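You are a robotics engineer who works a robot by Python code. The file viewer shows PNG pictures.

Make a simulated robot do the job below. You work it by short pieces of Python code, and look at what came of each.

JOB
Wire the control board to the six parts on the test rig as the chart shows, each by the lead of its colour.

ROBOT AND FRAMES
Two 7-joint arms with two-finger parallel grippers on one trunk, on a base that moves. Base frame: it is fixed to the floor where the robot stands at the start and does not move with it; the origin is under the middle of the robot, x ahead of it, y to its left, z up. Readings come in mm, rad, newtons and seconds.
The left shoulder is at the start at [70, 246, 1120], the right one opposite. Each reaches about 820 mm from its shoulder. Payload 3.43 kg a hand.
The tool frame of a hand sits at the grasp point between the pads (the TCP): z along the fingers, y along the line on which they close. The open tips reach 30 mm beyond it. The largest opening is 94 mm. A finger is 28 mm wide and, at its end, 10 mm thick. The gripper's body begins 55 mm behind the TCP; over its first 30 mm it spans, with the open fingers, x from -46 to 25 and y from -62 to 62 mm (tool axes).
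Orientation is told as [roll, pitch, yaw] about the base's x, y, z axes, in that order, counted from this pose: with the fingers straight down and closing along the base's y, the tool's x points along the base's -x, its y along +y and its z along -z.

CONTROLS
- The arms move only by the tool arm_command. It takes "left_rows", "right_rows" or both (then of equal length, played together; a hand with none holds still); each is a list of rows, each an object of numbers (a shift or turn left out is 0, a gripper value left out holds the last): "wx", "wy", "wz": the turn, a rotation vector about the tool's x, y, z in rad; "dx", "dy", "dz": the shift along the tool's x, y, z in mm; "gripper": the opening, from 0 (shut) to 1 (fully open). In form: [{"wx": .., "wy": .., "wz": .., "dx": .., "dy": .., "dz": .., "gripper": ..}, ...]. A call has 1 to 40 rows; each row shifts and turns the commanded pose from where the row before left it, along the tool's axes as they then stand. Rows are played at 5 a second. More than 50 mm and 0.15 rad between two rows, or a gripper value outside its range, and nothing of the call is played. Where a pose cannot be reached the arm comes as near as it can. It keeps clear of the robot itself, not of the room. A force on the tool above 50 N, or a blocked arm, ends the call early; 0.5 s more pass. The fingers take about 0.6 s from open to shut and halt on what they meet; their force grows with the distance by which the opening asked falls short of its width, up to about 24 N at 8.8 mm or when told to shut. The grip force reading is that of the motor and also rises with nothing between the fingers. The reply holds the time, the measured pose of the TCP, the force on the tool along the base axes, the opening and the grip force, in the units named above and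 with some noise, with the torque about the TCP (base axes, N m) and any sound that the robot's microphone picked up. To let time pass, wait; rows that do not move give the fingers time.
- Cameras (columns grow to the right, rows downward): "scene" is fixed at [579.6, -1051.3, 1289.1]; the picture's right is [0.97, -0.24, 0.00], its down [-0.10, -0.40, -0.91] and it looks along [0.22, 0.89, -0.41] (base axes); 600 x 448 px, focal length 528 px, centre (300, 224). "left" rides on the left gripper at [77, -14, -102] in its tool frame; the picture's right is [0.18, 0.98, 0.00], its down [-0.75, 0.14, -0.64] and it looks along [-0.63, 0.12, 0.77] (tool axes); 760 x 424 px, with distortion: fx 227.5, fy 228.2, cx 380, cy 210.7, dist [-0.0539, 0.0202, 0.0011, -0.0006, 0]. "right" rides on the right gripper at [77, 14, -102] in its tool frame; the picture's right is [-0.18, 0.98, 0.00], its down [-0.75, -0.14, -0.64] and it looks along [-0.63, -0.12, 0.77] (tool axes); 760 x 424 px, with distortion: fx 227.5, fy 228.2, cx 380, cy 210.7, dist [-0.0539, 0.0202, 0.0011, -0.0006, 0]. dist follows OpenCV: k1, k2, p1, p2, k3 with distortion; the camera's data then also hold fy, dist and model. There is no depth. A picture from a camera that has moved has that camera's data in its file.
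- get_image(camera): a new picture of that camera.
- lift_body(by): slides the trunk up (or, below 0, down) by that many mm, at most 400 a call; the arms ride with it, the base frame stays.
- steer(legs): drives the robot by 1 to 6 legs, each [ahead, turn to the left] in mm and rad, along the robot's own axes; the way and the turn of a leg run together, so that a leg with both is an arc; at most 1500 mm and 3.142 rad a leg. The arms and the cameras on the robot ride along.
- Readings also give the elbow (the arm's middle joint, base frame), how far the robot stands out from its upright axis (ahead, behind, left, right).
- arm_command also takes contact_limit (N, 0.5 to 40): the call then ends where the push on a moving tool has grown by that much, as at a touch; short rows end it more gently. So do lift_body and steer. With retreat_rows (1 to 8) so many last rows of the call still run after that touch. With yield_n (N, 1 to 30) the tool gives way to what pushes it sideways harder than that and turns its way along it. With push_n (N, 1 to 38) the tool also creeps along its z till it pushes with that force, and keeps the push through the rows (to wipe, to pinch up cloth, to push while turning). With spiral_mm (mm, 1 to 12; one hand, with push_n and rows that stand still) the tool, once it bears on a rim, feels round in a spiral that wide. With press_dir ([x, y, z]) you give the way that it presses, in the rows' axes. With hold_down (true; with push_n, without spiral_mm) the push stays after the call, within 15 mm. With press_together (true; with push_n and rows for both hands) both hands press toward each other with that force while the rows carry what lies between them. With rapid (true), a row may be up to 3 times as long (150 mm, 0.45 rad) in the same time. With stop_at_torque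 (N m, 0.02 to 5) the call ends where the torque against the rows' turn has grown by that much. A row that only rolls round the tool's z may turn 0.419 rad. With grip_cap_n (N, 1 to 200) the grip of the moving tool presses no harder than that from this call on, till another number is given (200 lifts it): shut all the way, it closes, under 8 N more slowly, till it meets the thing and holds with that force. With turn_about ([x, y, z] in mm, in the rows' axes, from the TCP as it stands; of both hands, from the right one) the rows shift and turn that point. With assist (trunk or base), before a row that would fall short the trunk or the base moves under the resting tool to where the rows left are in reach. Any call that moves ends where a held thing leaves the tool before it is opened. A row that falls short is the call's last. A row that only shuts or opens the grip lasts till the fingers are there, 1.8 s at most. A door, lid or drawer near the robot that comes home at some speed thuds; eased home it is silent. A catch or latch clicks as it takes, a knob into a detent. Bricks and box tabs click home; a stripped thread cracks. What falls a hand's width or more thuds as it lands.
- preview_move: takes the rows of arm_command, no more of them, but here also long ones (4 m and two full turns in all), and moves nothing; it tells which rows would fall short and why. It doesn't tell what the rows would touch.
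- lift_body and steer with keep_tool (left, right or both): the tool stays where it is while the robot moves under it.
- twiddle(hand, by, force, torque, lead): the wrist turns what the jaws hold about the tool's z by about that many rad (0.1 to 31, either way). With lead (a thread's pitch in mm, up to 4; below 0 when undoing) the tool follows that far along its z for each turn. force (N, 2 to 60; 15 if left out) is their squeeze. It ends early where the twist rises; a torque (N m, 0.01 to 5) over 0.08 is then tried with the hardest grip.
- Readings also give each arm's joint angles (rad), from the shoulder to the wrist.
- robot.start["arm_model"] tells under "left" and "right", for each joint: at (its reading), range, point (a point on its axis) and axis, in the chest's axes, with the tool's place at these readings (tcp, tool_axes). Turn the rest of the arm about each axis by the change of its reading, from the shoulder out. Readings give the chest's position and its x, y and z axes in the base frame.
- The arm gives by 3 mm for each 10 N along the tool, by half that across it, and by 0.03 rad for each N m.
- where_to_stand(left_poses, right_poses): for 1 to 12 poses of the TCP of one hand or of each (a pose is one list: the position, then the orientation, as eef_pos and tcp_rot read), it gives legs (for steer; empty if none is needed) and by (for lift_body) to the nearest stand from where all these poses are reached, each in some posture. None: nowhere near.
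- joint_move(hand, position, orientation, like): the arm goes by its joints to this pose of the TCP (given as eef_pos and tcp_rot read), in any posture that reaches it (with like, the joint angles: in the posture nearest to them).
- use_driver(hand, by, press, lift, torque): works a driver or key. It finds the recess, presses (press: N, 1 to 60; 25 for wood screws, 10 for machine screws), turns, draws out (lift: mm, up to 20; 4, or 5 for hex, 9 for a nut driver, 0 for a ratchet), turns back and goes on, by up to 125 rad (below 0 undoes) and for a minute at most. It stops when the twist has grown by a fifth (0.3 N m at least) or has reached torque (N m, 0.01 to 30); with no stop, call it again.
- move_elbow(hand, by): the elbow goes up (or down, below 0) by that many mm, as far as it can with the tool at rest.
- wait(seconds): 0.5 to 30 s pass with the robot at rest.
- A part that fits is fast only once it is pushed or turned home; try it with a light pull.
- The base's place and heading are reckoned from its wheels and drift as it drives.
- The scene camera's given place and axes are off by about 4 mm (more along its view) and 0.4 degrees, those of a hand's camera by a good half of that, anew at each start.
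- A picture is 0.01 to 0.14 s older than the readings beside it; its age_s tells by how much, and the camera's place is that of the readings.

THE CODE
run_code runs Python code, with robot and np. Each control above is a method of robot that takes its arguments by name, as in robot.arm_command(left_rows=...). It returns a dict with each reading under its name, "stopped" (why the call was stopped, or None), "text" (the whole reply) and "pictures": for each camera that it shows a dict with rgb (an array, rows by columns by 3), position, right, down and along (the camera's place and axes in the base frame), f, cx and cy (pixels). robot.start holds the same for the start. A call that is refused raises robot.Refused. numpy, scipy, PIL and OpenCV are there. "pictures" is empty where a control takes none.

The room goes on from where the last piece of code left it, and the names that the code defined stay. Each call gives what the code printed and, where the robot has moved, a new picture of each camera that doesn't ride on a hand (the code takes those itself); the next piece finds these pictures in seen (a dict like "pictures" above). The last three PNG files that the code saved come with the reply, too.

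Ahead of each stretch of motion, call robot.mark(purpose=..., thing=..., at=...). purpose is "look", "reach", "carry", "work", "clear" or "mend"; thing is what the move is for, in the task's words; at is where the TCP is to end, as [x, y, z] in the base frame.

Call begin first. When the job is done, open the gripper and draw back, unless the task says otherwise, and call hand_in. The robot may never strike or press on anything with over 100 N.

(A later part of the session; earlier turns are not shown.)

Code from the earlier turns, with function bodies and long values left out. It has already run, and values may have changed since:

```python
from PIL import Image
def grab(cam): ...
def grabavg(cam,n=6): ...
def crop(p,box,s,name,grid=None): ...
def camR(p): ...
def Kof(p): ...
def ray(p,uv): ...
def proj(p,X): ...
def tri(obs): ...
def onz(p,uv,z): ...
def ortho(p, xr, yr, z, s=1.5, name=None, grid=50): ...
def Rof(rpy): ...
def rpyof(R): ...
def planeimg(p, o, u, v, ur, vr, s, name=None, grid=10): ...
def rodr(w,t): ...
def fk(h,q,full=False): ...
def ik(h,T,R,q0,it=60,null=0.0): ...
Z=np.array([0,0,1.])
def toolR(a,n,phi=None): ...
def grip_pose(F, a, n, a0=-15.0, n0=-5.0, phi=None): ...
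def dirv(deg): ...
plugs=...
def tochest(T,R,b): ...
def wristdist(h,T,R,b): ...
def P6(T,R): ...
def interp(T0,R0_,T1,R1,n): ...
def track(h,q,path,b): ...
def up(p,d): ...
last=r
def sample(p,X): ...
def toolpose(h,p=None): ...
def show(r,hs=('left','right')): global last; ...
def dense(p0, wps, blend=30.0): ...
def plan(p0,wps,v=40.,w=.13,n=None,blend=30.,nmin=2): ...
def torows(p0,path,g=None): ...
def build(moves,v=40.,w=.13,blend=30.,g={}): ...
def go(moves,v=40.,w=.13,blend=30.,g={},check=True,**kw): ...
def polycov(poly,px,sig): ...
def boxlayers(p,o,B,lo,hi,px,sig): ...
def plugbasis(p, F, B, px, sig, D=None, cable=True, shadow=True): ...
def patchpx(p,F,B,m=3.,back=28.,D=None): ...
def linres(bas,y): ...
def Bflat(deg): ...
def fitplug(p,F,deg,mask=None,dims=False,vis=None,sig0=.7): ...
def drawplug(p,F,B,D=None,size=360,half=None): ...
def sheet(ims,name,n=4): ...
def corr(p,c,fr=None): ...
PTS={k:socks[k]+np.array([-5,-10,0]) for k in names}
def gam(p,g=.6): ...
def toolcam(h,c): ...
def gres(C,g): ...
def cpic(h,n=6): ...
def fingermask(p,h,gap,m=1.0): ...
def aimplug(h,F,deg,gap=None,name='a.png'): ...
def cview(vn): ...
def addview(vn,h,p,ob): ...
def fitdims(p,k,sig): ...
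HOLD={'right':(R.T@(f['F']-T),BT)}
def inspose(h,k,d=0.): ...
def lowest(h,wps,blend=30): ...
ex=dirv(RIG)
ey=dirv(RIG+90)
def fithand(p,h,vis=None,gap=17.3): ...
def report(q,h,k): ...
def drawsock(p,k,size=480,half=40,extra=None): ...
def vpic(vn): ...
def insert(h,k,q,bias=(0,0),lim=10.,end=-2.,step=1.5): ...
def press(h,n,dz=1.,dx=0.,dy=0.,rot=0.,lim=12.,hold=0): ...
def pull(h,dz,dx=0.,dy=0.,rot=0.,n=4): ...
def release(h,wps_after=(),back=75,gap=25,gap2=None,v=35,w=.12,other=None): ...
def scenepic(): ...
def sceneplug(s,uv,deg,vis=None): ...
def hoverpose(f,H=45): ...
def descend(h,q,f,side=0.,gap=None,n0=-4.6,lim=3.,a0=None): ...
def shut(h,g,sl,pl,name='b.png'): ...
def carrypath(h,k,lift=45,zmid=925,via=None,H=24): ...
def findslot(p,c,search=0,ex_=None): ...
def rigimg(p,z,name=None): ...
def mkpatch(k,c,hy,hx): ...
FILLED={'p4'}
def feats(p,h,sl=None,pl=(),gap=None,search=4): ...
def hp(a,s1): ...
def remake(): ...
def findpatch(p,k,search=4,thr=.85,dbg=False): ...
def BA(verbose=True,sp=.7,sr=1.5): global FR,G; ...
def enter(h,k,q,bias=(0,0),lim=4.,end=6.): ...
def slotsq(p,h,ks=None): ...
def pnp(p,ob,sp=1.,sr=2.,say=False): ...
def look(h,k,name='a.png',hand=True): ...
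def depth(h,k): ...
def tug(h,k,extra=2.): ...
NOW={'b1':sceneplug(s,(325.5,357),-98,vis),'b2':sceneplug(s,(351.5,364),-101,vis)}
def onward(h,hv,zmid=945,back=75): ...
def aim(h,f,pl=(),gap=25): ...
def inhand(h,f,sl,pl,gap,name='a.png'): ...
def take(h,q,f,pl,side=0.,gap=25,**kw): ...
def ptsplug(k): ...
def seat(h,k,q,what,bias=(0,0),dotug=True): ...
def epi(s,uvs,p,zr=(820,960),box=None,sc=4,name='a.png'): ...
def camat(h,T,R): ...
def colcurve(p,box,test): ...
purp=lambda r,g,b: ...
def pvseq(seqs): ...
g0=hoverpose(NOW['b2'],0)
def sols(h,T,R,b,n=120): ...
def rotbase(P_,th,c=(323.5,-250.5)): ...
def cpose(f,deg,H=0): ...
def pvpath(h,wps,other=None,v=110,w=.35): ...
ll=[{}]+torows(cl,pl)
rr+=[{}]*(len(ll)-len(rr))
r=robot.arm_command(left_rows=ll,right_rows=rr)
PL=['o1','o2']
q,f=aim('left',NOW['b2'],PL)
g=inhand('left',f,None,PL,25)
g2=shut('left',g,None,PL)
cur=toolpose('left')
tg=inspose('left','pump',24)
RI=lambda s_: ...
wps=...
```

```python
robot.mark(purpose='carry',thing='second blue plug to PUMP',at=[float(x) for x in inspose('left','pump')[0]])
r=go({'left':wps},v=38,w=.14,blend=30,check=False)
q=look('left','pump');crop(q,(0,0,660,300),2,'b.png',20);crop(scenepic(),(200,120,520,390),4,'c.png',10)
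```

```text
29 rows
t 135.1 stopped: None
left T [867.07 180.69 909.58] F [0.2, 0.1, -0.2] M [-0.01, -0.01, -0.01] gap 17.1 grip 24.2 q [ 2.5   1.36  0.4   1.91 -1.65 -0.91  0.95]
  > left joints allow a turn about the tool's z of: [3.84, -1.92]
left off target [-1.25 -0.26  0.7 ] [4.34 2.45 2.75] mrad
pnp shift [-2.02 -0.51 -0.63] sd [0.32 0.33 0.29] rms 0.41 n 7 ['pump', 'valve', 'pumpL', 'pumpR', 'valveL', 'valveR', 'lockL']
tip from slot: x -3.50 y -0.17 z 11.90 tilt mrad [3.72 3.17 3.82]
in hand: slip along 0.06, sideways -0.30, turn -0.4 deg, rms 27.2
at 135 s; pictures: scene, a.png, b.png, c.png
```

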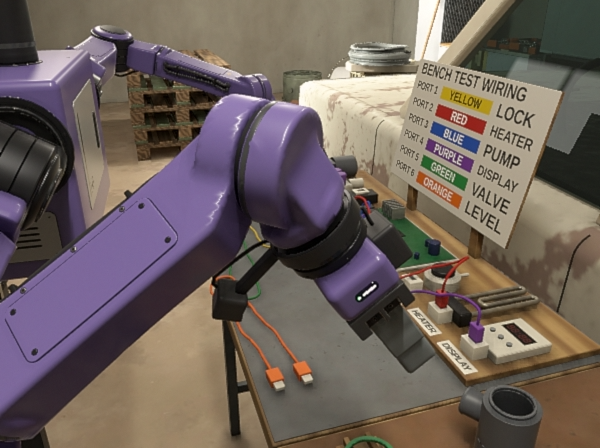

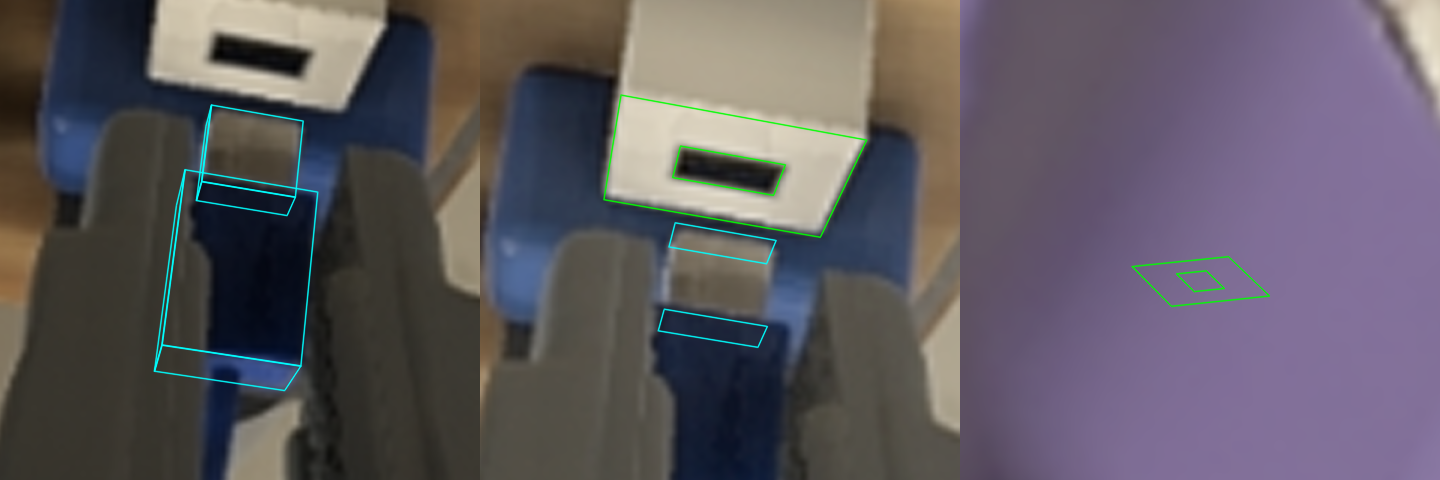

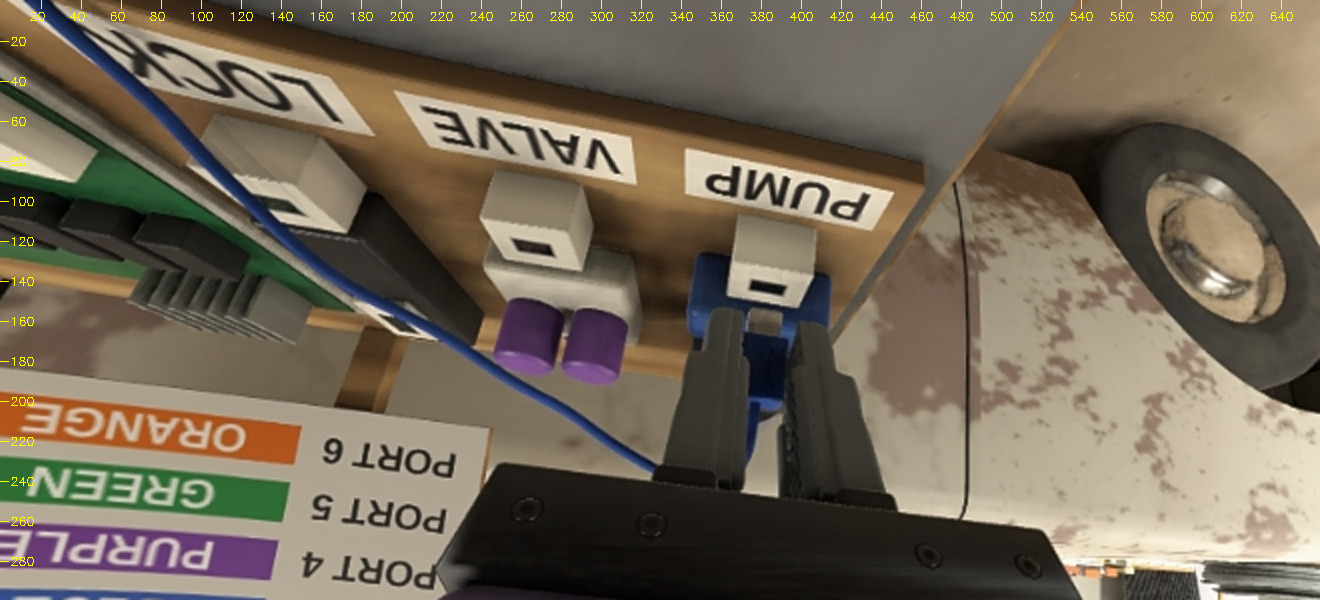

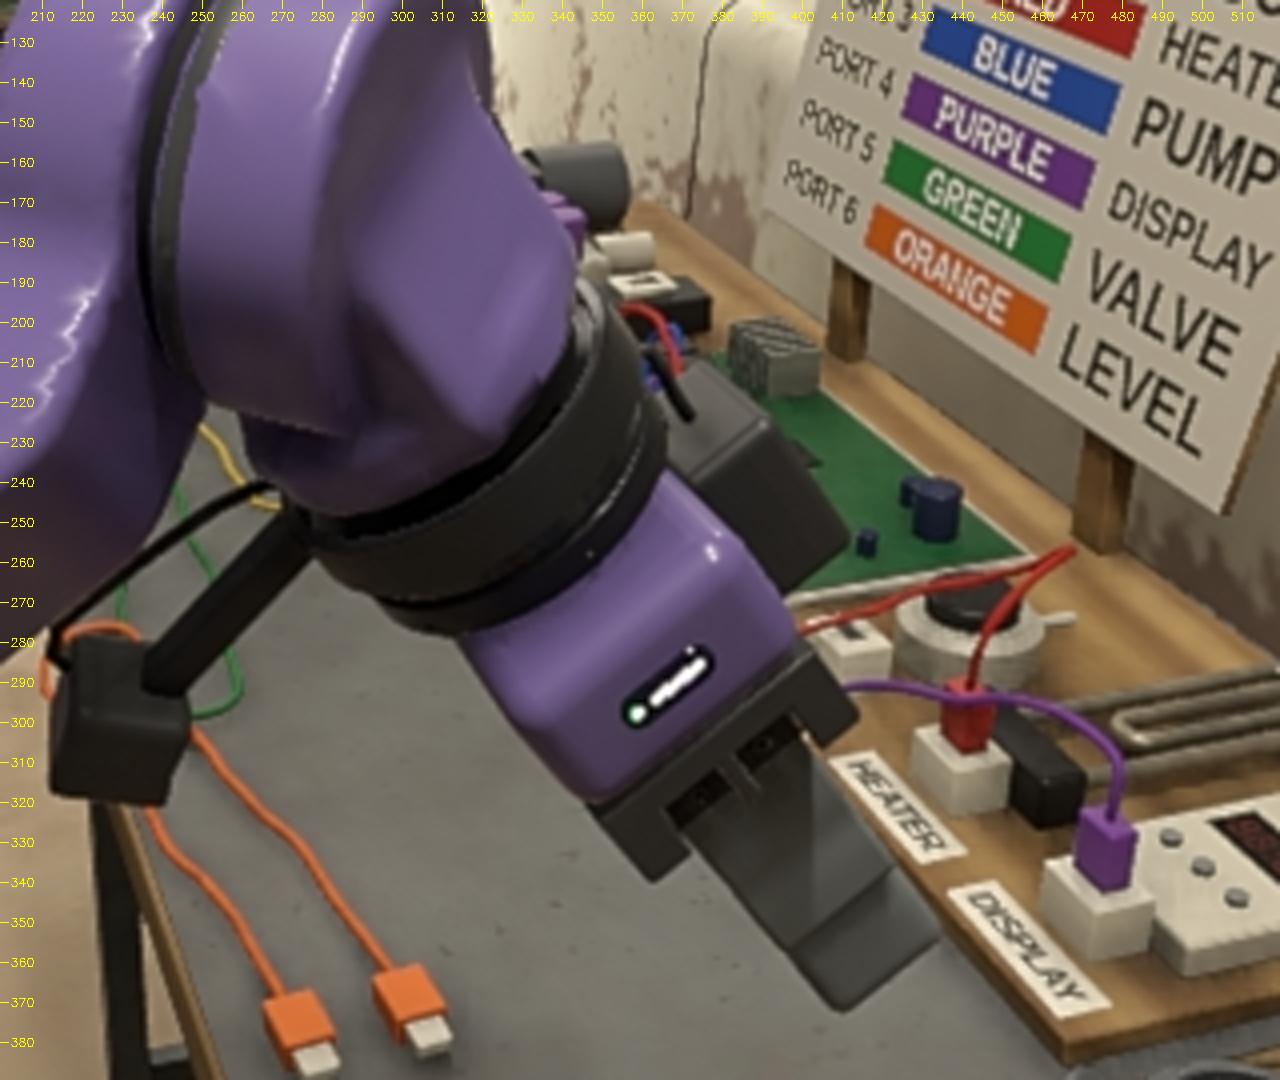

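```python
addview('L4','left',q,q['ob']);BA(['pump','valve','lock','p1'])
ZC=np.mean([PTS[k][2] for k in plugs])-4.4
q3=vpic('L3');T,R=q3['tool'];f=fitplug(q3,np.r_[g2['F'][:2],ZC],g2['deg'],mask=fingermask(q3,'left',17.3,0),sig0=.6);Ft=R.T@(f['F']-T);print(Ft,HOLD['left'][0],'corner',Bflat(f['deg']).T@(T+R@np.array([-14,0,30])-f['F']));Ft[1]=0;HOLD['left']=(Ft,HOLD['left'][1])
q=vpic('L4');report(q,'left','pump')
ok=seat('left','pump',q,'blue plug into PUMP');print(ok)
q=look('left','pump')
```

```text
left [-0.61 -0.54 -4.34  1.24 -2.76 -0.06] +- [0.17 0.34 0.47 1.57 1.08 0.95]
right [ 0.87  0.32 -0.56  1.97  2.    1.82] +- [0.15 0.31 0.45 0.99 0.84 0.81]
{'R2': 0.04, 'R1': 0.07, 'L1': 0.03, 'S': 0.05, 'L0': 0.08, 'R0': 0.03, 'R3': 0.07, 'R4': 0.05, 'R5': 0.05, 'R6': 0.03, 'R7': 0.05, 'L3': 0.09, 'L4': 0.05}
lock [903.77   9.4  853.03] [0.51 0.5  0.51]
p1 [909.14 -71.53 853.01] [0.47 0.39 0.51]
pump [892.07 183.   853.04] [0.64 0.64 0.51]
valve [897.86  96.21 853.01] [0.54 0.52 0.51]
[-0.64 -0.23 39.43] [-0.9   0.   40.29] corner [-15.35  -0.11  -5.63]
tip from slot: x -3.42 y -0.07 z 11.83 tilt mrad [3.88 3.19 3.41]
9 rows
t 137.3 stopped: None
left T [870.5  181.76 896.36] F [-0.2, 0.5, -0.2] M [-0.01, -0.04, -0.02] gap 17.1 grip 23.8 q [ 2.46  1.34  0.4   1.89 -1.69 -0.84  0.96]
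  > left joints allow a turn about the tool's z of: [4.014, -1.92]
tip from slot: x 0.27 y 1.16 z -1.30 tilt mrad [ 2.42 -6.19  4.91]
NOT ENTERED
False
pnp shift [-1.38  0.63 -0.61] sd [0.29 0.31 0.29] rms 0.10 n 6 ['valve', 'pumpL', 'pumpR', 'valveL', 'valveR', 'lockL']
tip from slot: x 0.27 y 1.16 z -1.30 tilt mrad [ 2.42 -6.18  4.91]
in hand: slip along 0.44, sideways 0.10, turn 0.9 deg, rms 16.1
at 137 s; pictures: scene, a.png
```

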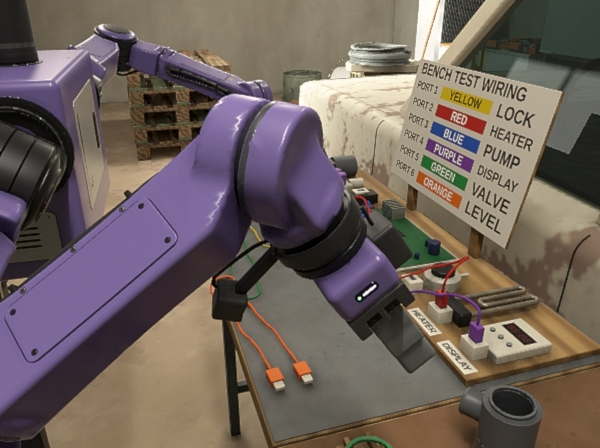

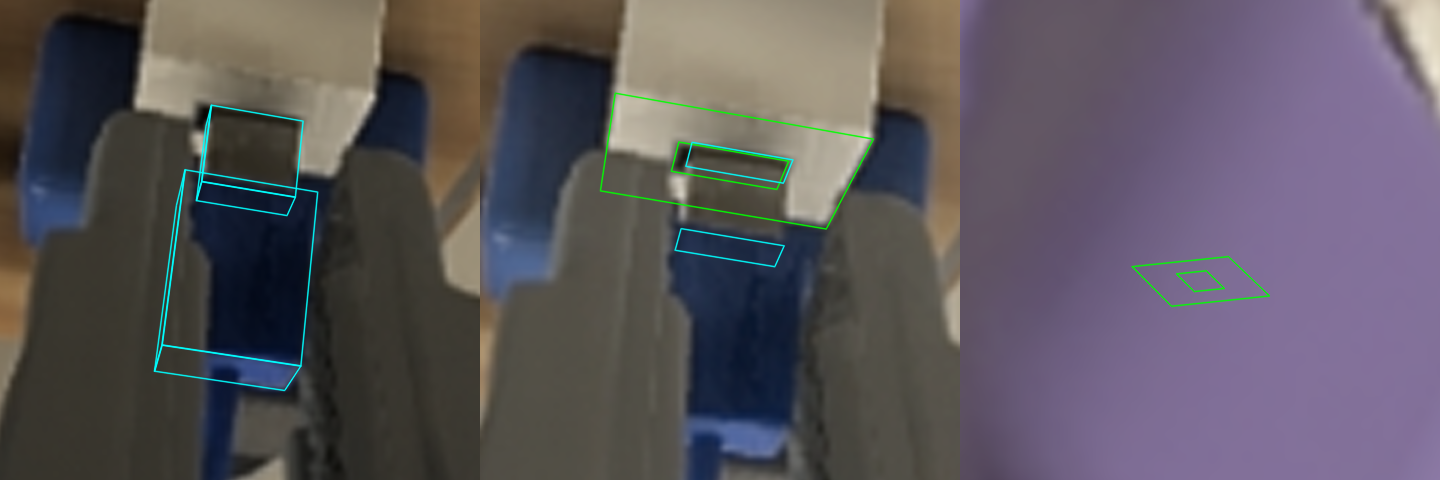

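```python
def press(h,n,dz=1.,dx=0.,dy=0.,rot=0.,lim=12.,hold=0,fix=(0,0)):
    T,R=toolpose(h);cur=(T,R);P_=T+R@HOLD[h][0]-4*Z;path=[]
    for i in range(1,n+1):
        Q=rodr(ey,rot*i/n);path.append((P_+Q@(T-P_)-Z*dz*i+(ex*dx+ey*dy)*i/n+ex*fix[0]+ey*fix[1],Q@R))
    path+=[path[-1]]*hold
    r=robot.arm_command(**{h+'_rows':torows(cur,path)},contact_limit=lim);show(r,[h]);return r
def offs(h,k):
    p=cpic(h,3);q,ob=slotsq(p,h);T,R=q['tool'];report(q,h,k);d=T+R@(HOLD[h][0]+12*HOLD[h][1][:,0])-PTS[k];return np.array([d@ex,d@ey,d[2]+12])
def home(h,k,start,fix=(0,0)):
    r=press(h,9,(start+9.)/9,dx=.3,rot=.024,lim=22,fix=fix);FILLED.add(k);d=depth(h,k)
    if 'snap' not in r['text'] or d>1.2: print('NOT HOME');return False
    Fz=last[h+'_wrist_force'][2];r=pull(h,(Fz+2.6)*.55,dx=-.3,rot=-.024,n=3);d2=depth(h,k)
    return d2-d<.45
def seat(h,k,q,what,bias=(0,0)):
    robot.mark(purpose='work',thing=what,at=[float(x) for x in inspose(h,k)[0]])
    r=enter(h,k,q,bias,lim=6.,end=9.);o=offs(h,k);Fz=r[h+'_wrist_force'][2]
    if o[2]>11.2 or (o[2]>10.6 and (r['stopped'] or Fz>3)) or abs(o[:2]).max()>1.4: print('NOT ENTERED');return False
    return home(h,k,o[2] if r['stopped'] else 9.,fix=tuple(-.8*x if abs(x)>.5 else 0 for x in o[:2]))
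ok=home('left','pump',9.5,fix=(-.1,-1.));print(ok)
q=look('left','pump')
```

```text
t 139.4 stopped: None
left T [869.78 180.49 885.45] F [-0.9, 1.9, 12.2] M [0.15, -0.25, 0.0] gap 17.1 grip 24.0 q [ 2.41  1.3   0.4   1.87 -1.71 -0.8   0.97]
  > left joints allow a turn about the tool's z of: [4.014, -1.92]
  > heard: snap
tip from slot: x -0.03 y -0.12 z -12.08 tilt mrad [2.12 1.81 4.92]
t 140.6 stopped: None
left T [869.34 180.12 885.1 ] F [0.0, -0.5, -2.0] M [0.07, 0.04, -0.01] gap 17.1 grip 23.8 q [ 2.43  1.32  0.39  1.89 -1.72 -0.81  0.97]
  > left joints allow a turn about the tool's z of: [4.014, -1.92]
tip from slot: x 0.03 y -0.14 z -12.16 tilt mrad [ 1.24 -4.91  0.56]
True
pnp shift [-0.32  1.03 -0.27] sd [0.28 0.29 0.27] rms 0.11 n 6 ['valve', 'pumpL', 'pumpR', 'valveL', 'valveR', 'lockL']
tip from slot: x 0.03 y -0.14 z -12.16 tilt mrad [ 1.23 -4.91  0.56]
in hand: slip along 0.15, sideways 0.19, turn 0.2 deg, rms 11.0
at 141 s; pictures: scene, a.png
```

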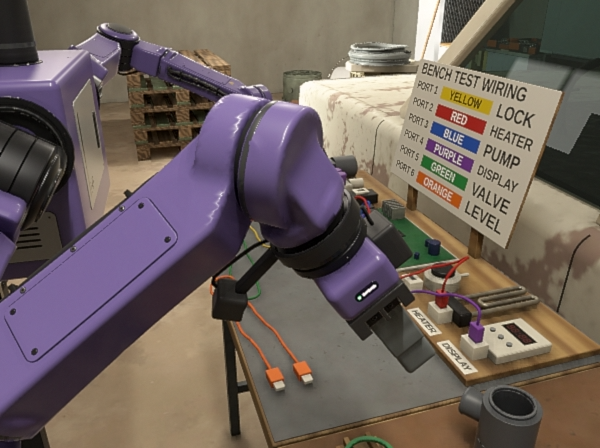

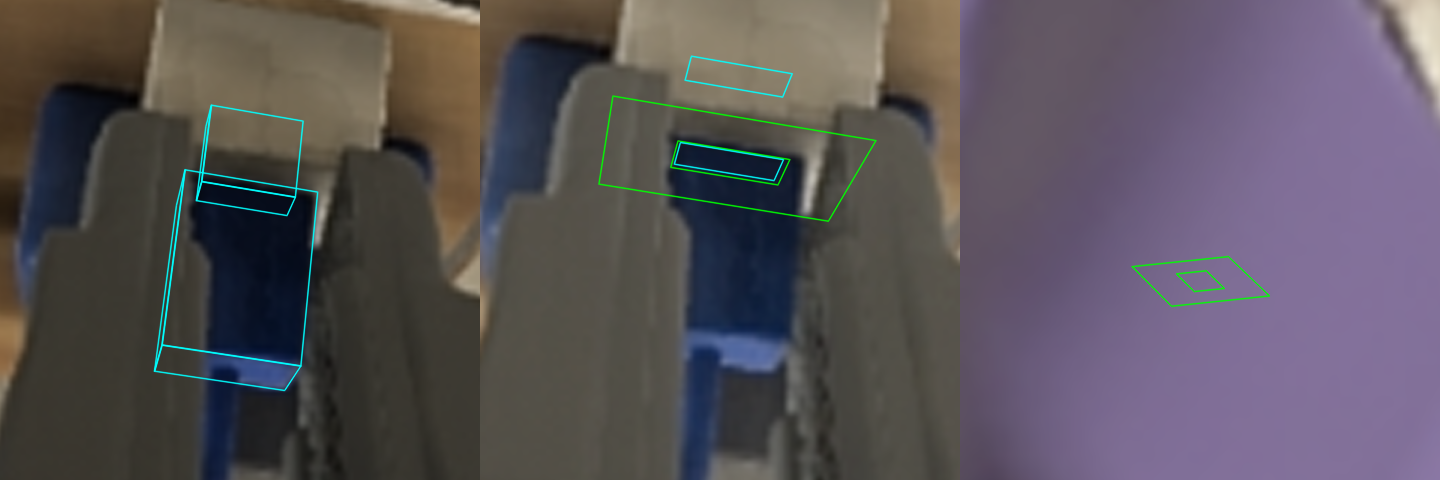

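```python
A0=-15.2;N0=-5.2
def hoverpose(f,H=45): return up(grip_pose(f['F'],dirv(f['deg']),Z,A0,N0),H)
for k in ['y1','y2','g1','g2','o1','o2']: NOW[k]=ptsplug(k)
hl=hoverpose(NOW['y2']);hr=hoverpose(NOW['o2'])
T,R=toolpose('left');wl=[(T-R[:,2]*75,R)]+onward('left',hl,zmid=950)
cr=toolpose('right');mid=interp(*cr,*hr,10);wr=[(np.array([725,-570,970.]),mid[7][1]),hr]
cl=(T,R);n=max(len(plan(cl,wl,v=40,w=.14)),len(plan(cr,wr,v=40,w=.14)))
ll=[{'gripper':25/94}]+torows(cl,plan(cl,wl,n=n,v=40,w=.14,blend=25));rr=[{}]+torows(cr,plan(cr,wr,n=n,v=40,w=.14))
pv=robot.preview_move(left_rows=ll,right_rows=rr);print(n,pv['text'])
if 'every row' in pv['text']:
    robot.mark(purpose='reach',thing='yellow and orange lead plugs',at=[float(x) for x in hoverpose(NOW['y2'],0)[0]])
    r=robot.arm_command(left_rows=ll,right_rows=rr);show(r)
    crop(scenepic(),(200,130,520,400),4,'c.png',10);crop(cpic('left'),(0,0,760,424),2,'a.png',20);crop(cpic('right'),(0,0,760,424),2,'b.png',20)
```

```text
19 every row is in reach
t 145.1 stopped: None
left T [728.66 126.12 892.76] F [-0.1, 0.6, 0.0] M [-0.01, 0.03, -0.01] gap 25.1 grip 0.1 q [ 2.22  0.61  0.44  2.05 -1.   -2.01  0.38]
right T [ 702.78 -499.65  894.31] F [-0.8, 0.5, 0.1] M [0.0, -0.01, 0.01] gap 24.9 grip 0.1 q [ 2.01  0.46  0.78  2.18 -0.82 -2.31  0.73]
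  > left joints allow a turn about the tool's z of: [3.84, -3.142]
  > right joints allow a turn about the tool's z of: [2.793, -4.014]
at 145 s; pictures: scene, c.png, a.png, b.png
```

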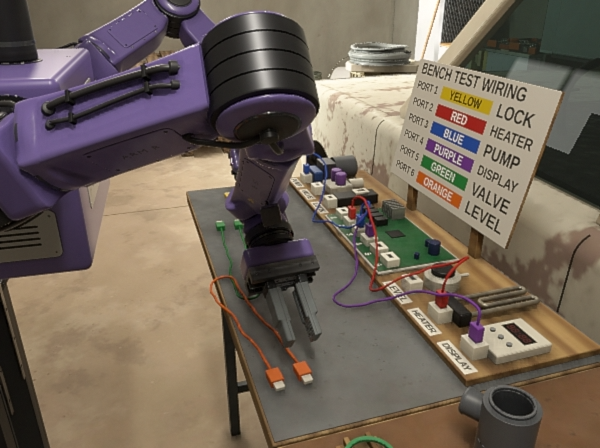

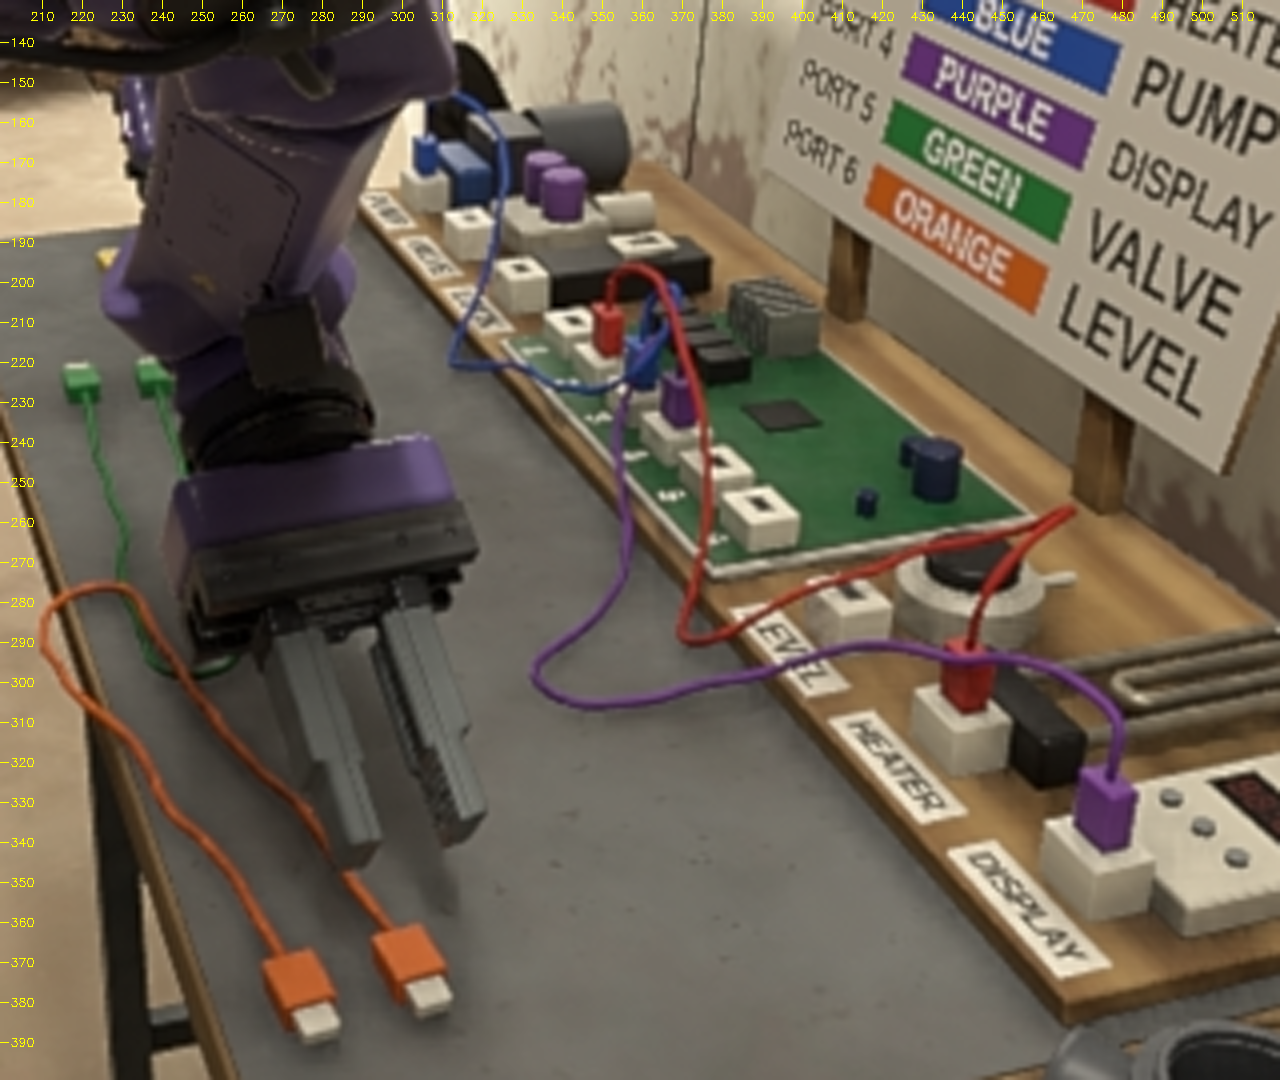

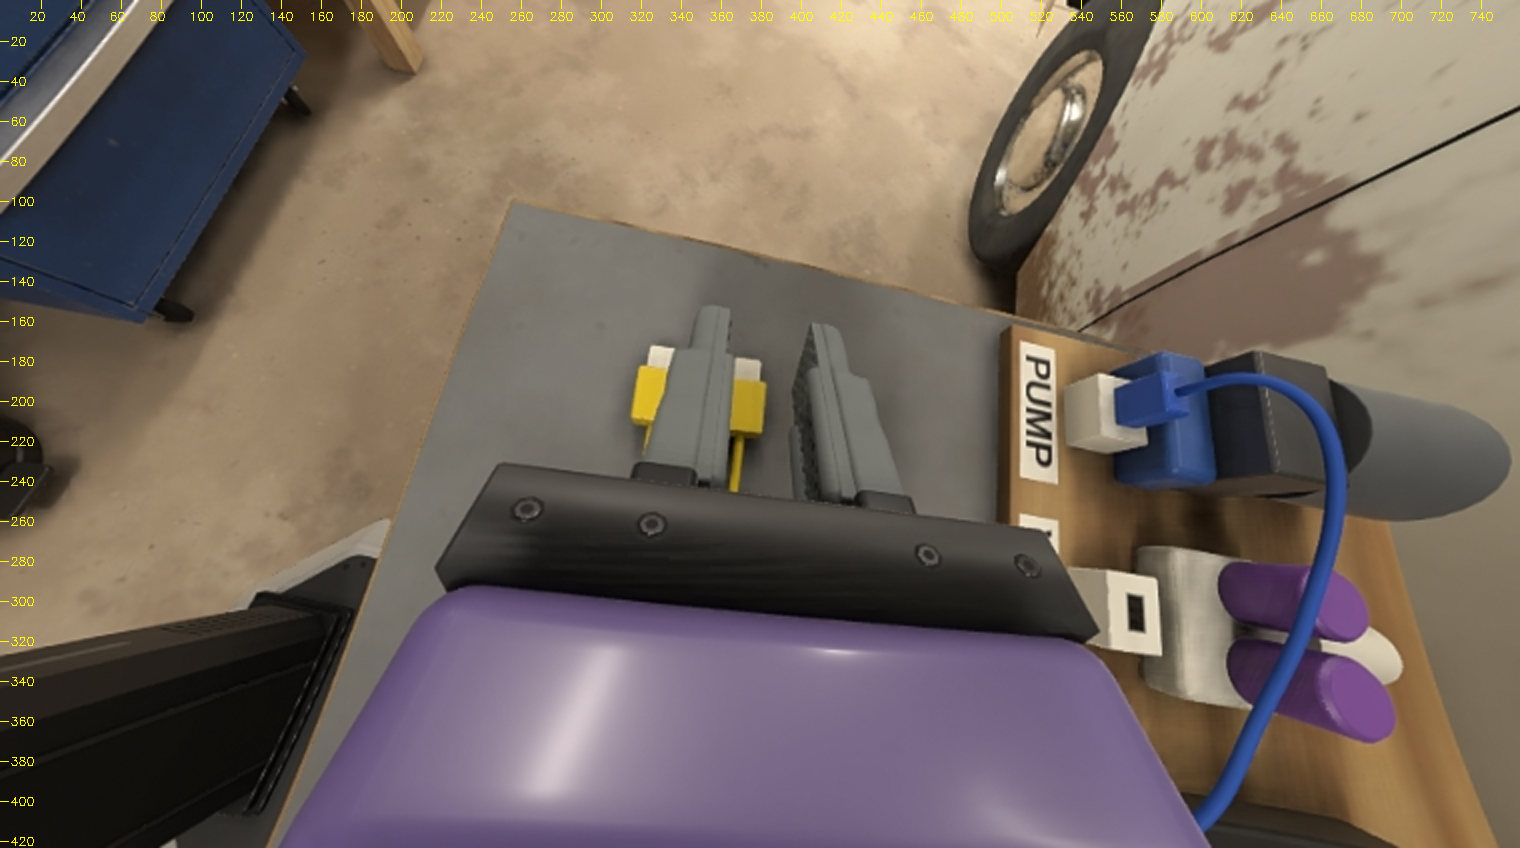

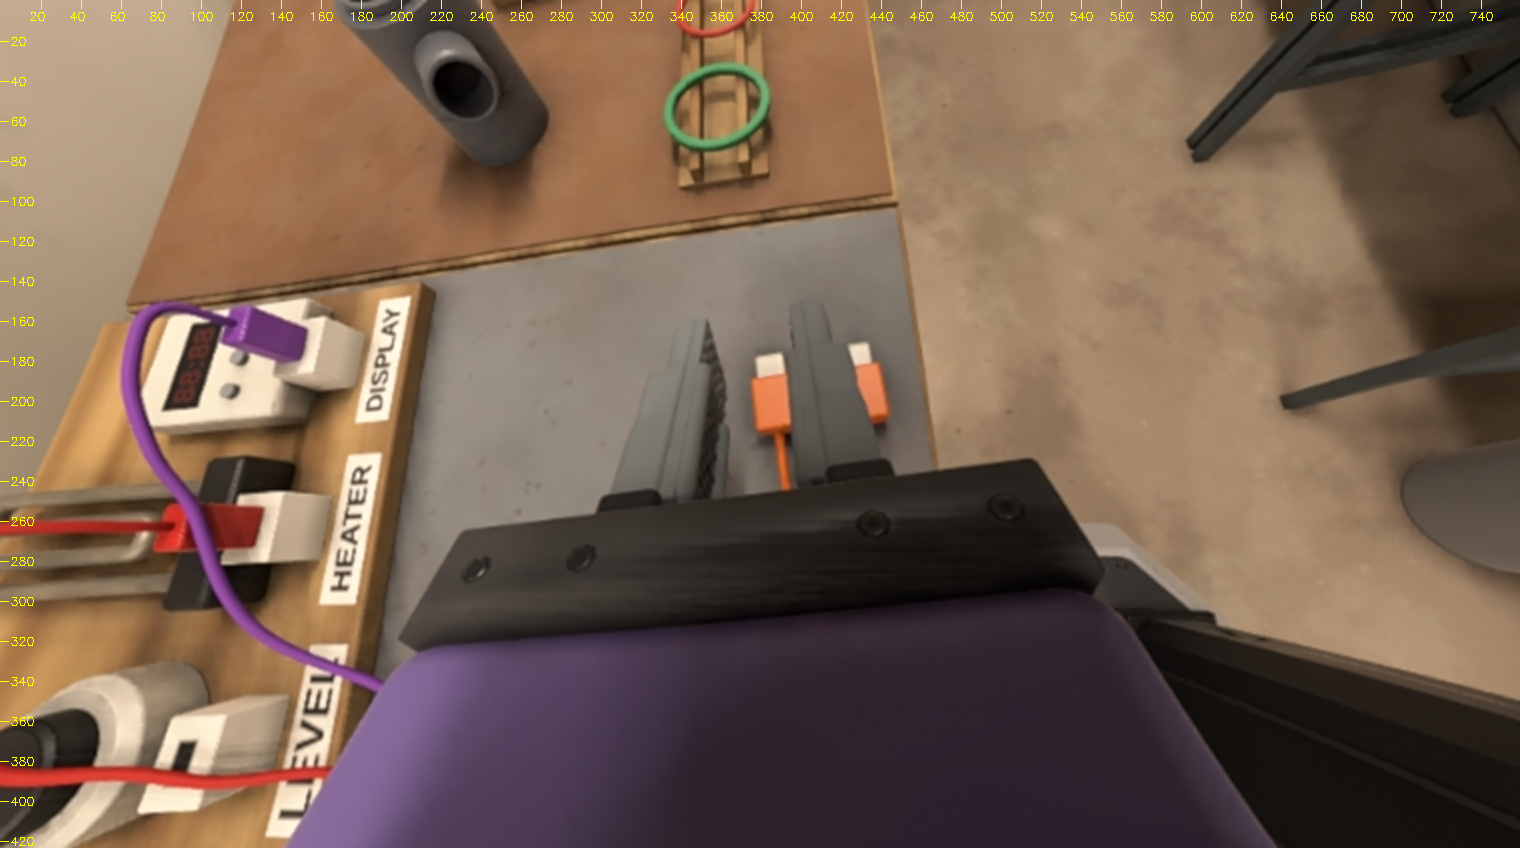

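```python
s=scenepic()
qr,fr_=aim('right',NOW['o2'],['o1']);ql,fl_=aim('left',NOW['y2'],[])
red=lambda r,g,b:(r>g*1.9)&(r>b*1.9)&(r>70)&(g<b*1.35)
blu=lambda r,g,b:(b>r*1.5)&(b>g*1.2)&(b>60)
def trace(s,uvs,p,cd,zr=(822,960)):
    for uv in uvs:
        zs=np.arange(*zr,.5);W=np.array([onz(s,uv,z) for z in zs]);U=proj(p,W);D=np.linalg.norm(U[:,None]-cd[None],axis=2).min(1);i=D.argmin();print(uv,W[i].round(),D[i].round(1))
trace(s,[(380,287),(390,282),(400,277),(410,273.5),(420,270),(430,266.5),(440,264.5),(450,262.5)],qr,colcurve(qr,(0,370,170,400),red))
print('level',PTS['level'],'p6',PTS['p6'],'p5',PTS['p5'])
print('blue');trace(s,[(315,153.5),(322,159),(325,168),(324,180),(323,190),(321,198)],ql,colcurve(ql,(612,180,690,424),blu))
print('valve',PTS['valve'],'lock',PTS['lock'])
for uv in[(370,288),(372,280),(376,265),(376,250),(374,235),(370,215)]: print(uv,[onz(s,uv,z).round() for z in(822,840,860,880,900)])
crop(s,(290,140,480,320),7,'a.png',10)
```

```text
pnp shift [-0.28  0.64 -0.02] sd [0.46 0.41 0.4 ] rms 0.25 n 5 | plug [ 707.39 -530.85  824.84] -82.3 rms 6.5 moved [-0.18 -0.01  0.  ]
pnp shift [ 0.11 -0.08 -0.05] sd [0.5  0.48 0.49] rms 0.07 n 3 | plug [724.26 156.31 824.85] 98.9 rms 8.0 moved [-0.11 -0.2   0.  ]
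(380, 287) [ 876. -369.  840.] 3.8
(390, 282) [ 894. -366.  846.] 1.0
(400, 277) [ 910. -367.  854.] 0.2
(410, 273.5) [ 925. -372.  861.] 0.2
(420, 270) [ 940. -376.  868.] 0.3
(430, 266.5) [ 956. -379.  874.] 0.7
(440, 264.5) [ 974. -378.  874.] 24.1
(450, 262.5) [ 993. -376.  874.] 58.4
level [ 929.3  -372.07  853.01] p6 [ 923.84 -291.22  853.03] p5 [ 920.96 -247.31  853.04]
blue
(315, 153.5) [912. 169. 907.] 2.7
(322, 159) [938. 195. 883.] 0.3
(325, 168) [953. 217. 850.] 0.9
(324, 180) [901.  50. 879.] 1.1
(323, 190) [896.  37. 860.] 38.3
(321, 198) [889.  29. 844.] 67.1
valve [897.86  96.21 853.01] lock [903.77   9.4  853.03]
(370, 288) [array([ 870., -339.,  822.]), array([ 859., -367.,  840.]), array([ 846., -398.,  860.]), array([ 833., -428.,  880.]), array([ 820., -459.,  900.])]
(372, 280) [array([ 883., -315.,  822.]), array([ 871., -343.,  840.]), array([ 858., -375.,  860.]), array([ 845., -407.,  880.]), array([ 831., -439.,  900.])]
(376, 265) [array([ 910., -266.,  822.]), array([ 897., -296.,  840.]), array([ 882., -330.,  860.]), array([ 868., -364.,  880.]), array([ 853., -398.,  900.])]
(376, 250) [array([ 932., -209.,  822.]), array([ 918., -242.,  840.]), array([ 903., -278.,  860.]), array([ 887., -314.,  880.]), array([ 872., -351.,  900.])]
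(374, 235) [array([ 953., -145.,  822.]), array([ 938., -180.,  840.]), array([ 922., -219.,  860.]), array([ 906., -258.,  880.]), array([ 889., -297.,  900.])]
(370, 215) [array([982., -45., 822.]), array([966., -84., 840.]), array([ 949., -127.,  860.]), array([ 931., -171.,  880.]), array([ 913., -214.,  900.])]
at 145 s; pictures: a.png
```

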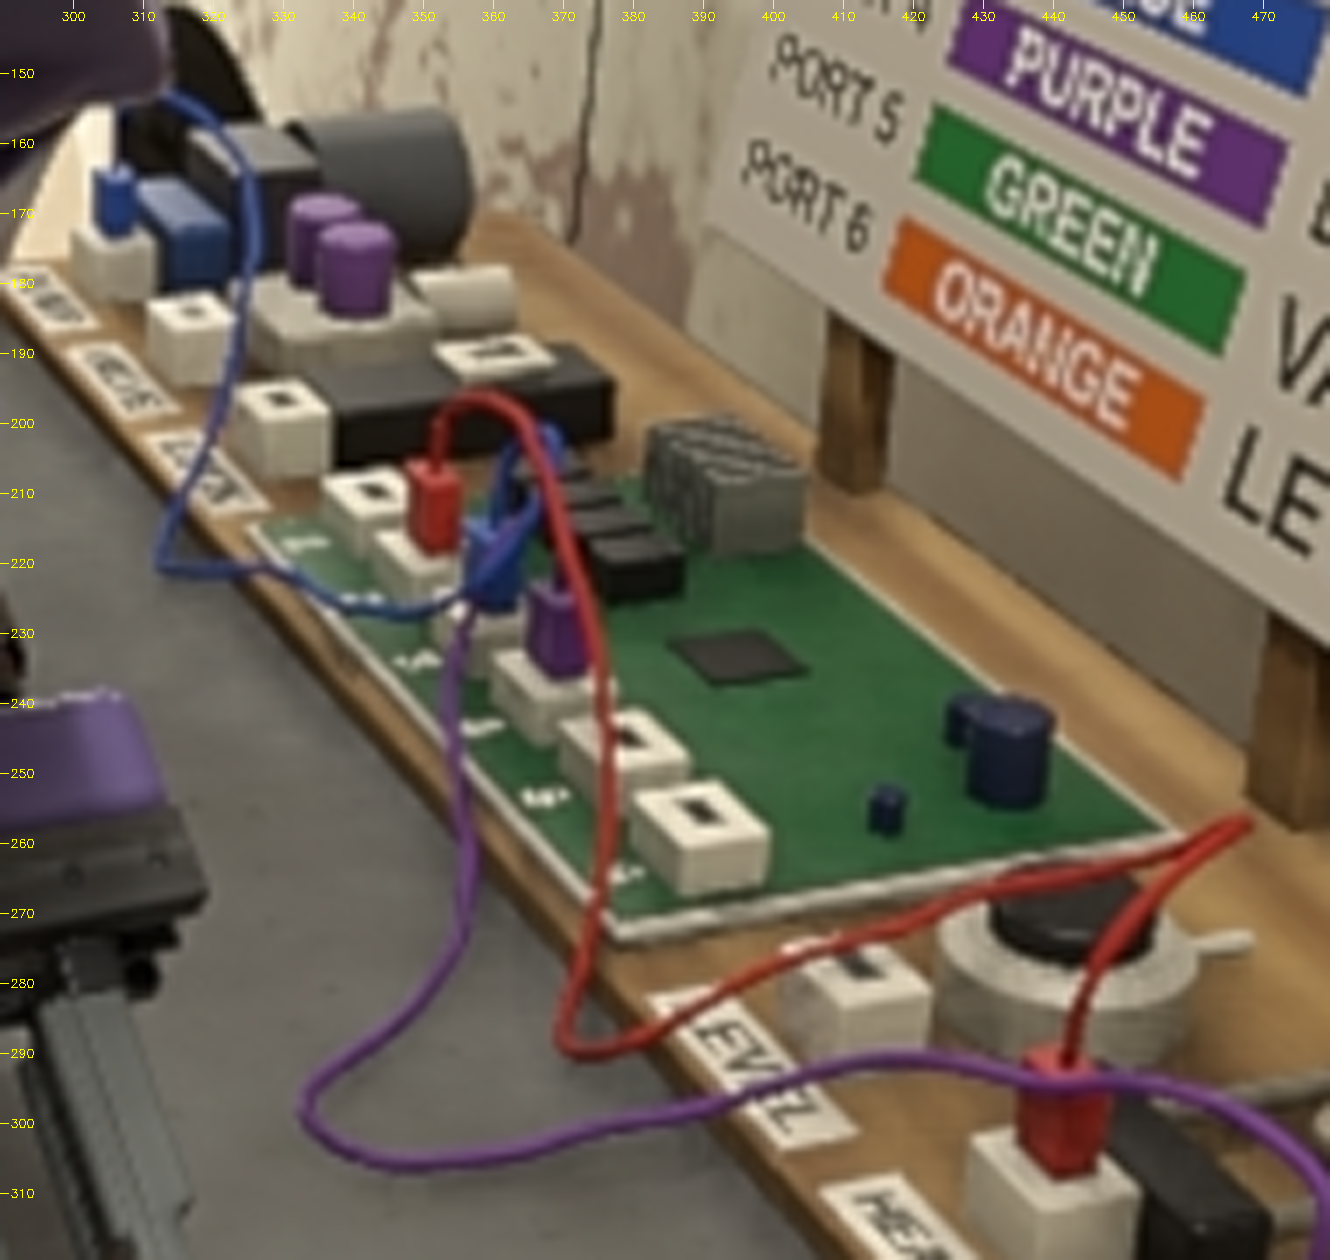

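```python
xv=dirv(-86);RV=np.array([xv,np.cross(-Z,xv),-Z]).T
hv=(np.array([858,-362,915.]),RV)
robot.mark(purpose='reach',thing='red lead, to clear it off the LEVEL socket',at=[858,-362,853])
r=go({'right':[(np.array([790,-430,930.]),interp(*toolpose('right'),*hv,10)[6][1]),hv]},v=40,w=.14)
p=cpic('right');q,ob=slotsq(p,'right');print(q['info']);crop(q,(0,0,760,424),2,'a.png',20);s=scenepic();crop(s,(290,200,480,350),7,'b.png',10)
```

```text
preview: every row is in reach
10 rows
t 147.7 stopped: None
right T [ 857.1  -361.47  911.96] F [-0.3, -1.3, -0.1] M [0.02, -0.02, -0.02] gap 24.9 grip 0.0 q [ 1.64  0.57  1.44  1.57 -0.95 -1.79 -0.08]
  > right joints allow a turn about the tool's z of: [4.189, -3.142]
right off target [-0.9   0.53 -3.04] [-2.43  6.1  -4.55] mrad
pnp shift [ 0.73 -0.46  0.5 ] sd [0.45 0.53 0.68] rms 0.19 n 2
at 148 s; pictures: scene, a.png, b.png
```

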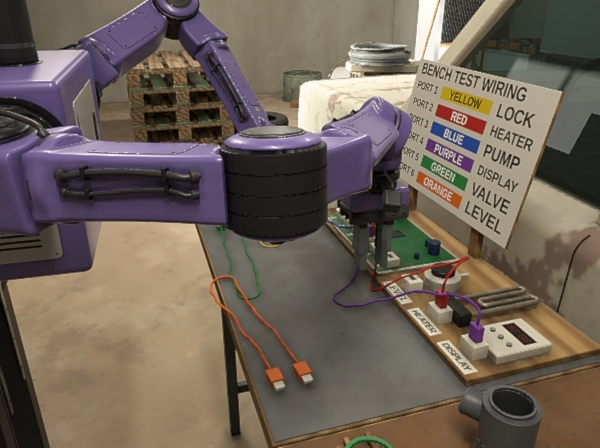

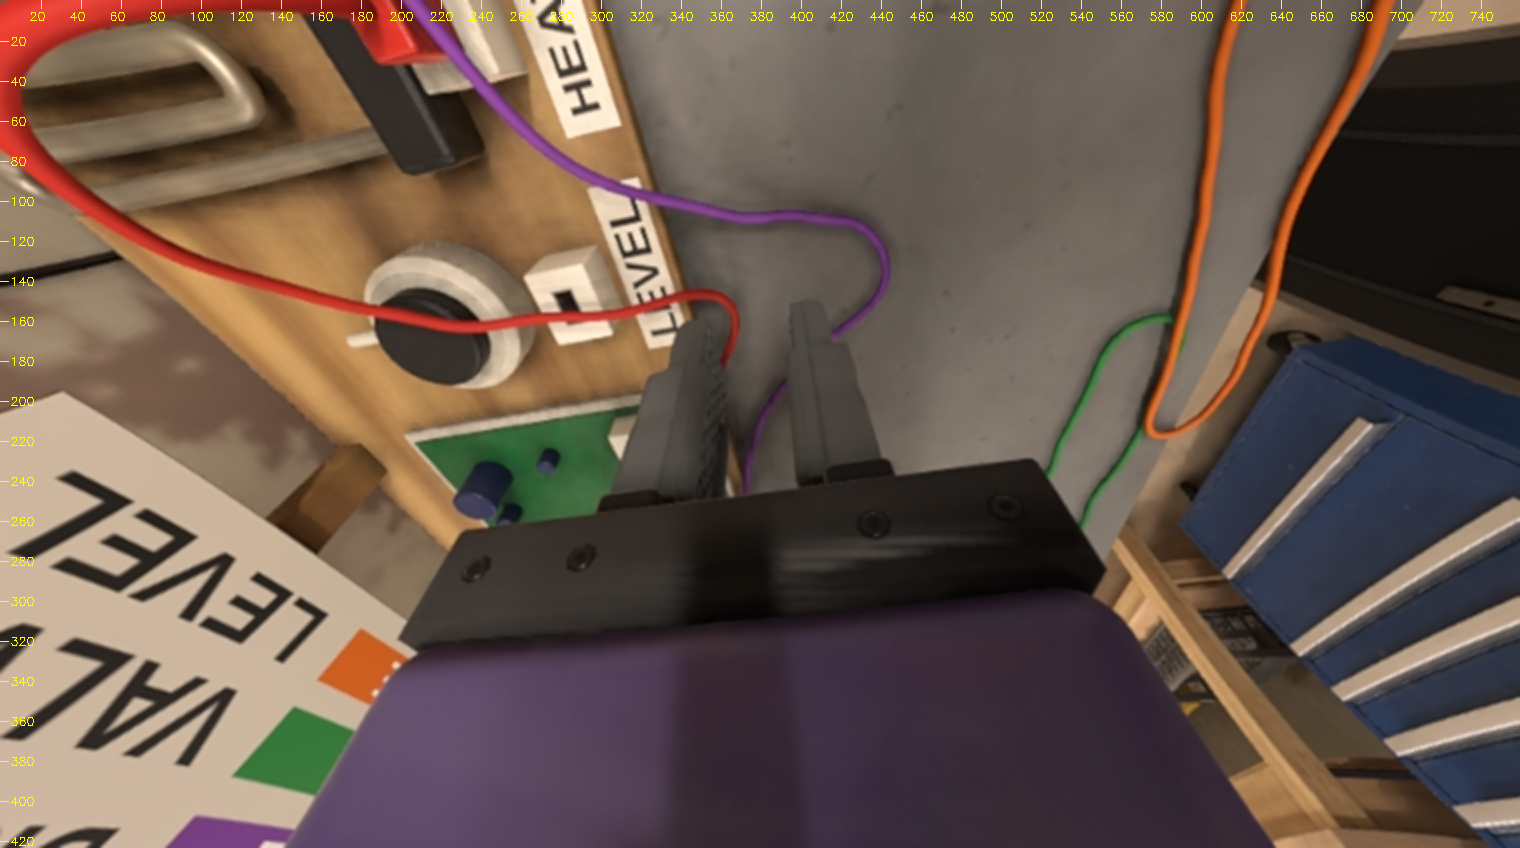

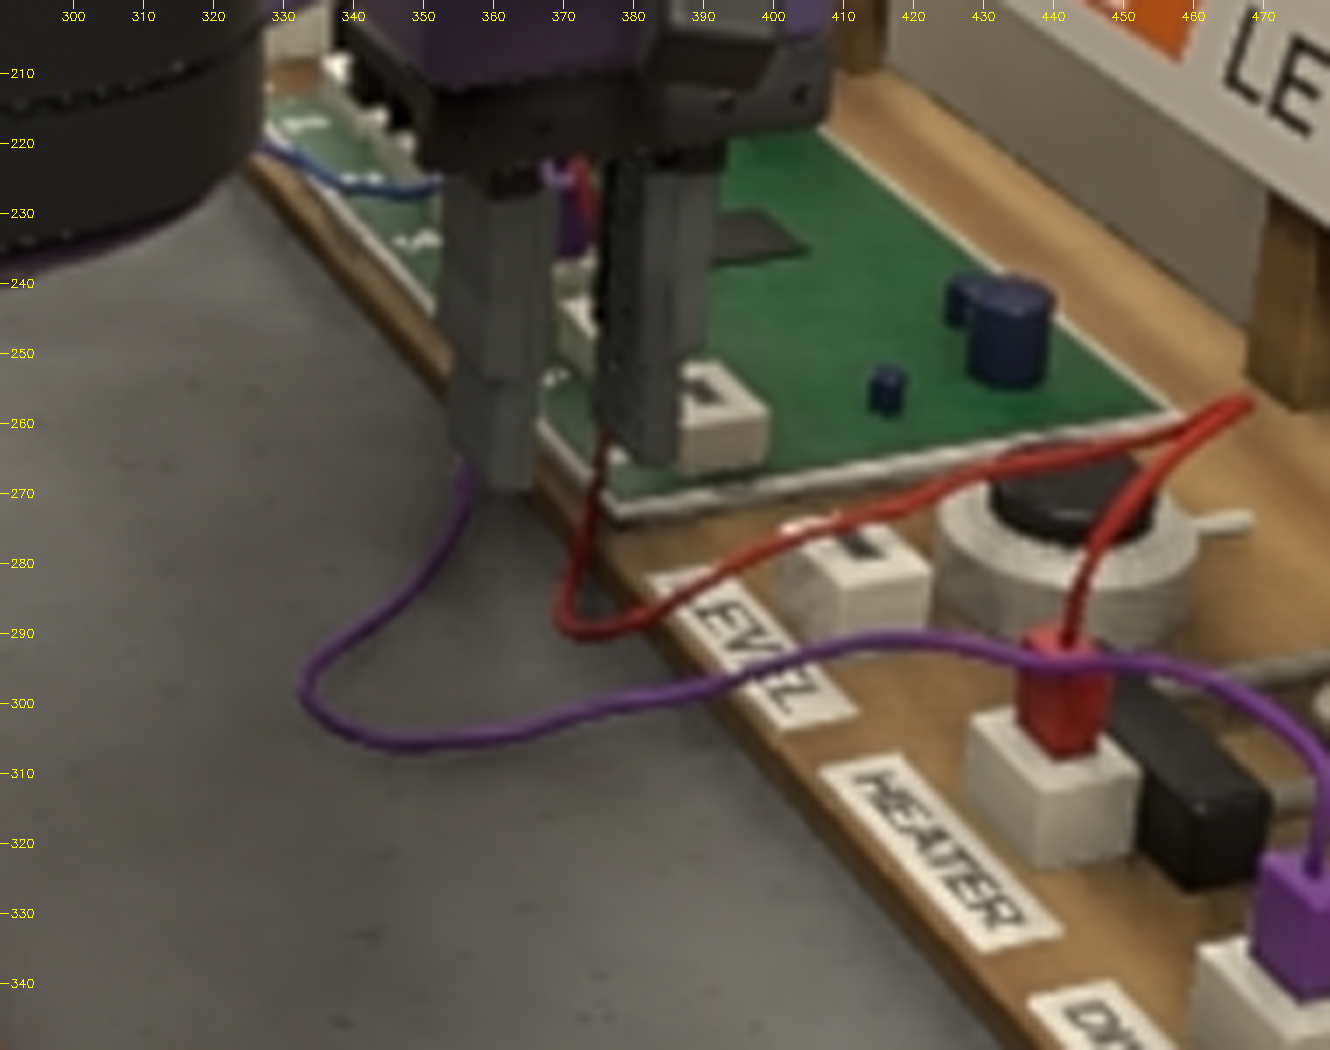

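```python
trace(s,[(380,288),(375,289.6),(371.5,289.3),(369.8,286),(371,281),(373,275),(375,267)],q,colcurve(q,(320,135,375,190),red),zr=(818,880))
trace(s,[(445,263.5),(455,261.3),(467,257),(455,266),(447,276)],q,colcurve(q,(0,0,200,165),red),zr=(850,960))
print('purple');trace(s,[(333,298),(345,305.5),(370,301.5),(345,287),(355,273)],q,colcurve(q,(320,90,450,245),purp),zr=(818,860))
print([onz(q,uv,831).round() for uv in[(335,120),(345,150)]],ZC-5.4)
```

```text
(380, 288) [ 878. -362.  834.] 0.2
(375, 289.6) [ 873. -356.  828.] 0.2
(371.5, 289.3) [ 869. -349.  826.] 0.9
(369.8, 286) [ 874. -328.  819.] 0.2
(371, 281) [ 878. -324.  826.] 0.1
(373, 275) [ 868. -355.  856.] 0.2
(375, 267) [ 865. -366.  878.] 0.3
(445, 263.5) [ 936. -456.  922.] 0.7
(455, 261.3) [ 985. -403.  892.] 0.3
(467, 257) [ 989. -428.  912.] 0.4
(455, 266) [ 992. -394.  878.] 0.3
(447, 276) [ 940. -458.  902.] 0.3
purple
(333, 298) [ 801. -351.  820.] 0.4
(345, 305.5) [ 813. -379.  821.] 1.1
(370, 301.5) [ 851. -388.  828.] 0.3
(345, 287) [ 811. -380.  856.] 0.6
(355, 273) [ 856. -303.  834.] 0.2
[array([ 889., -385.,  831.]), array([ 887., -359.,  831.])] 819.4306545085709
at 148 s; pictures: none, as the robot has not moved
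```

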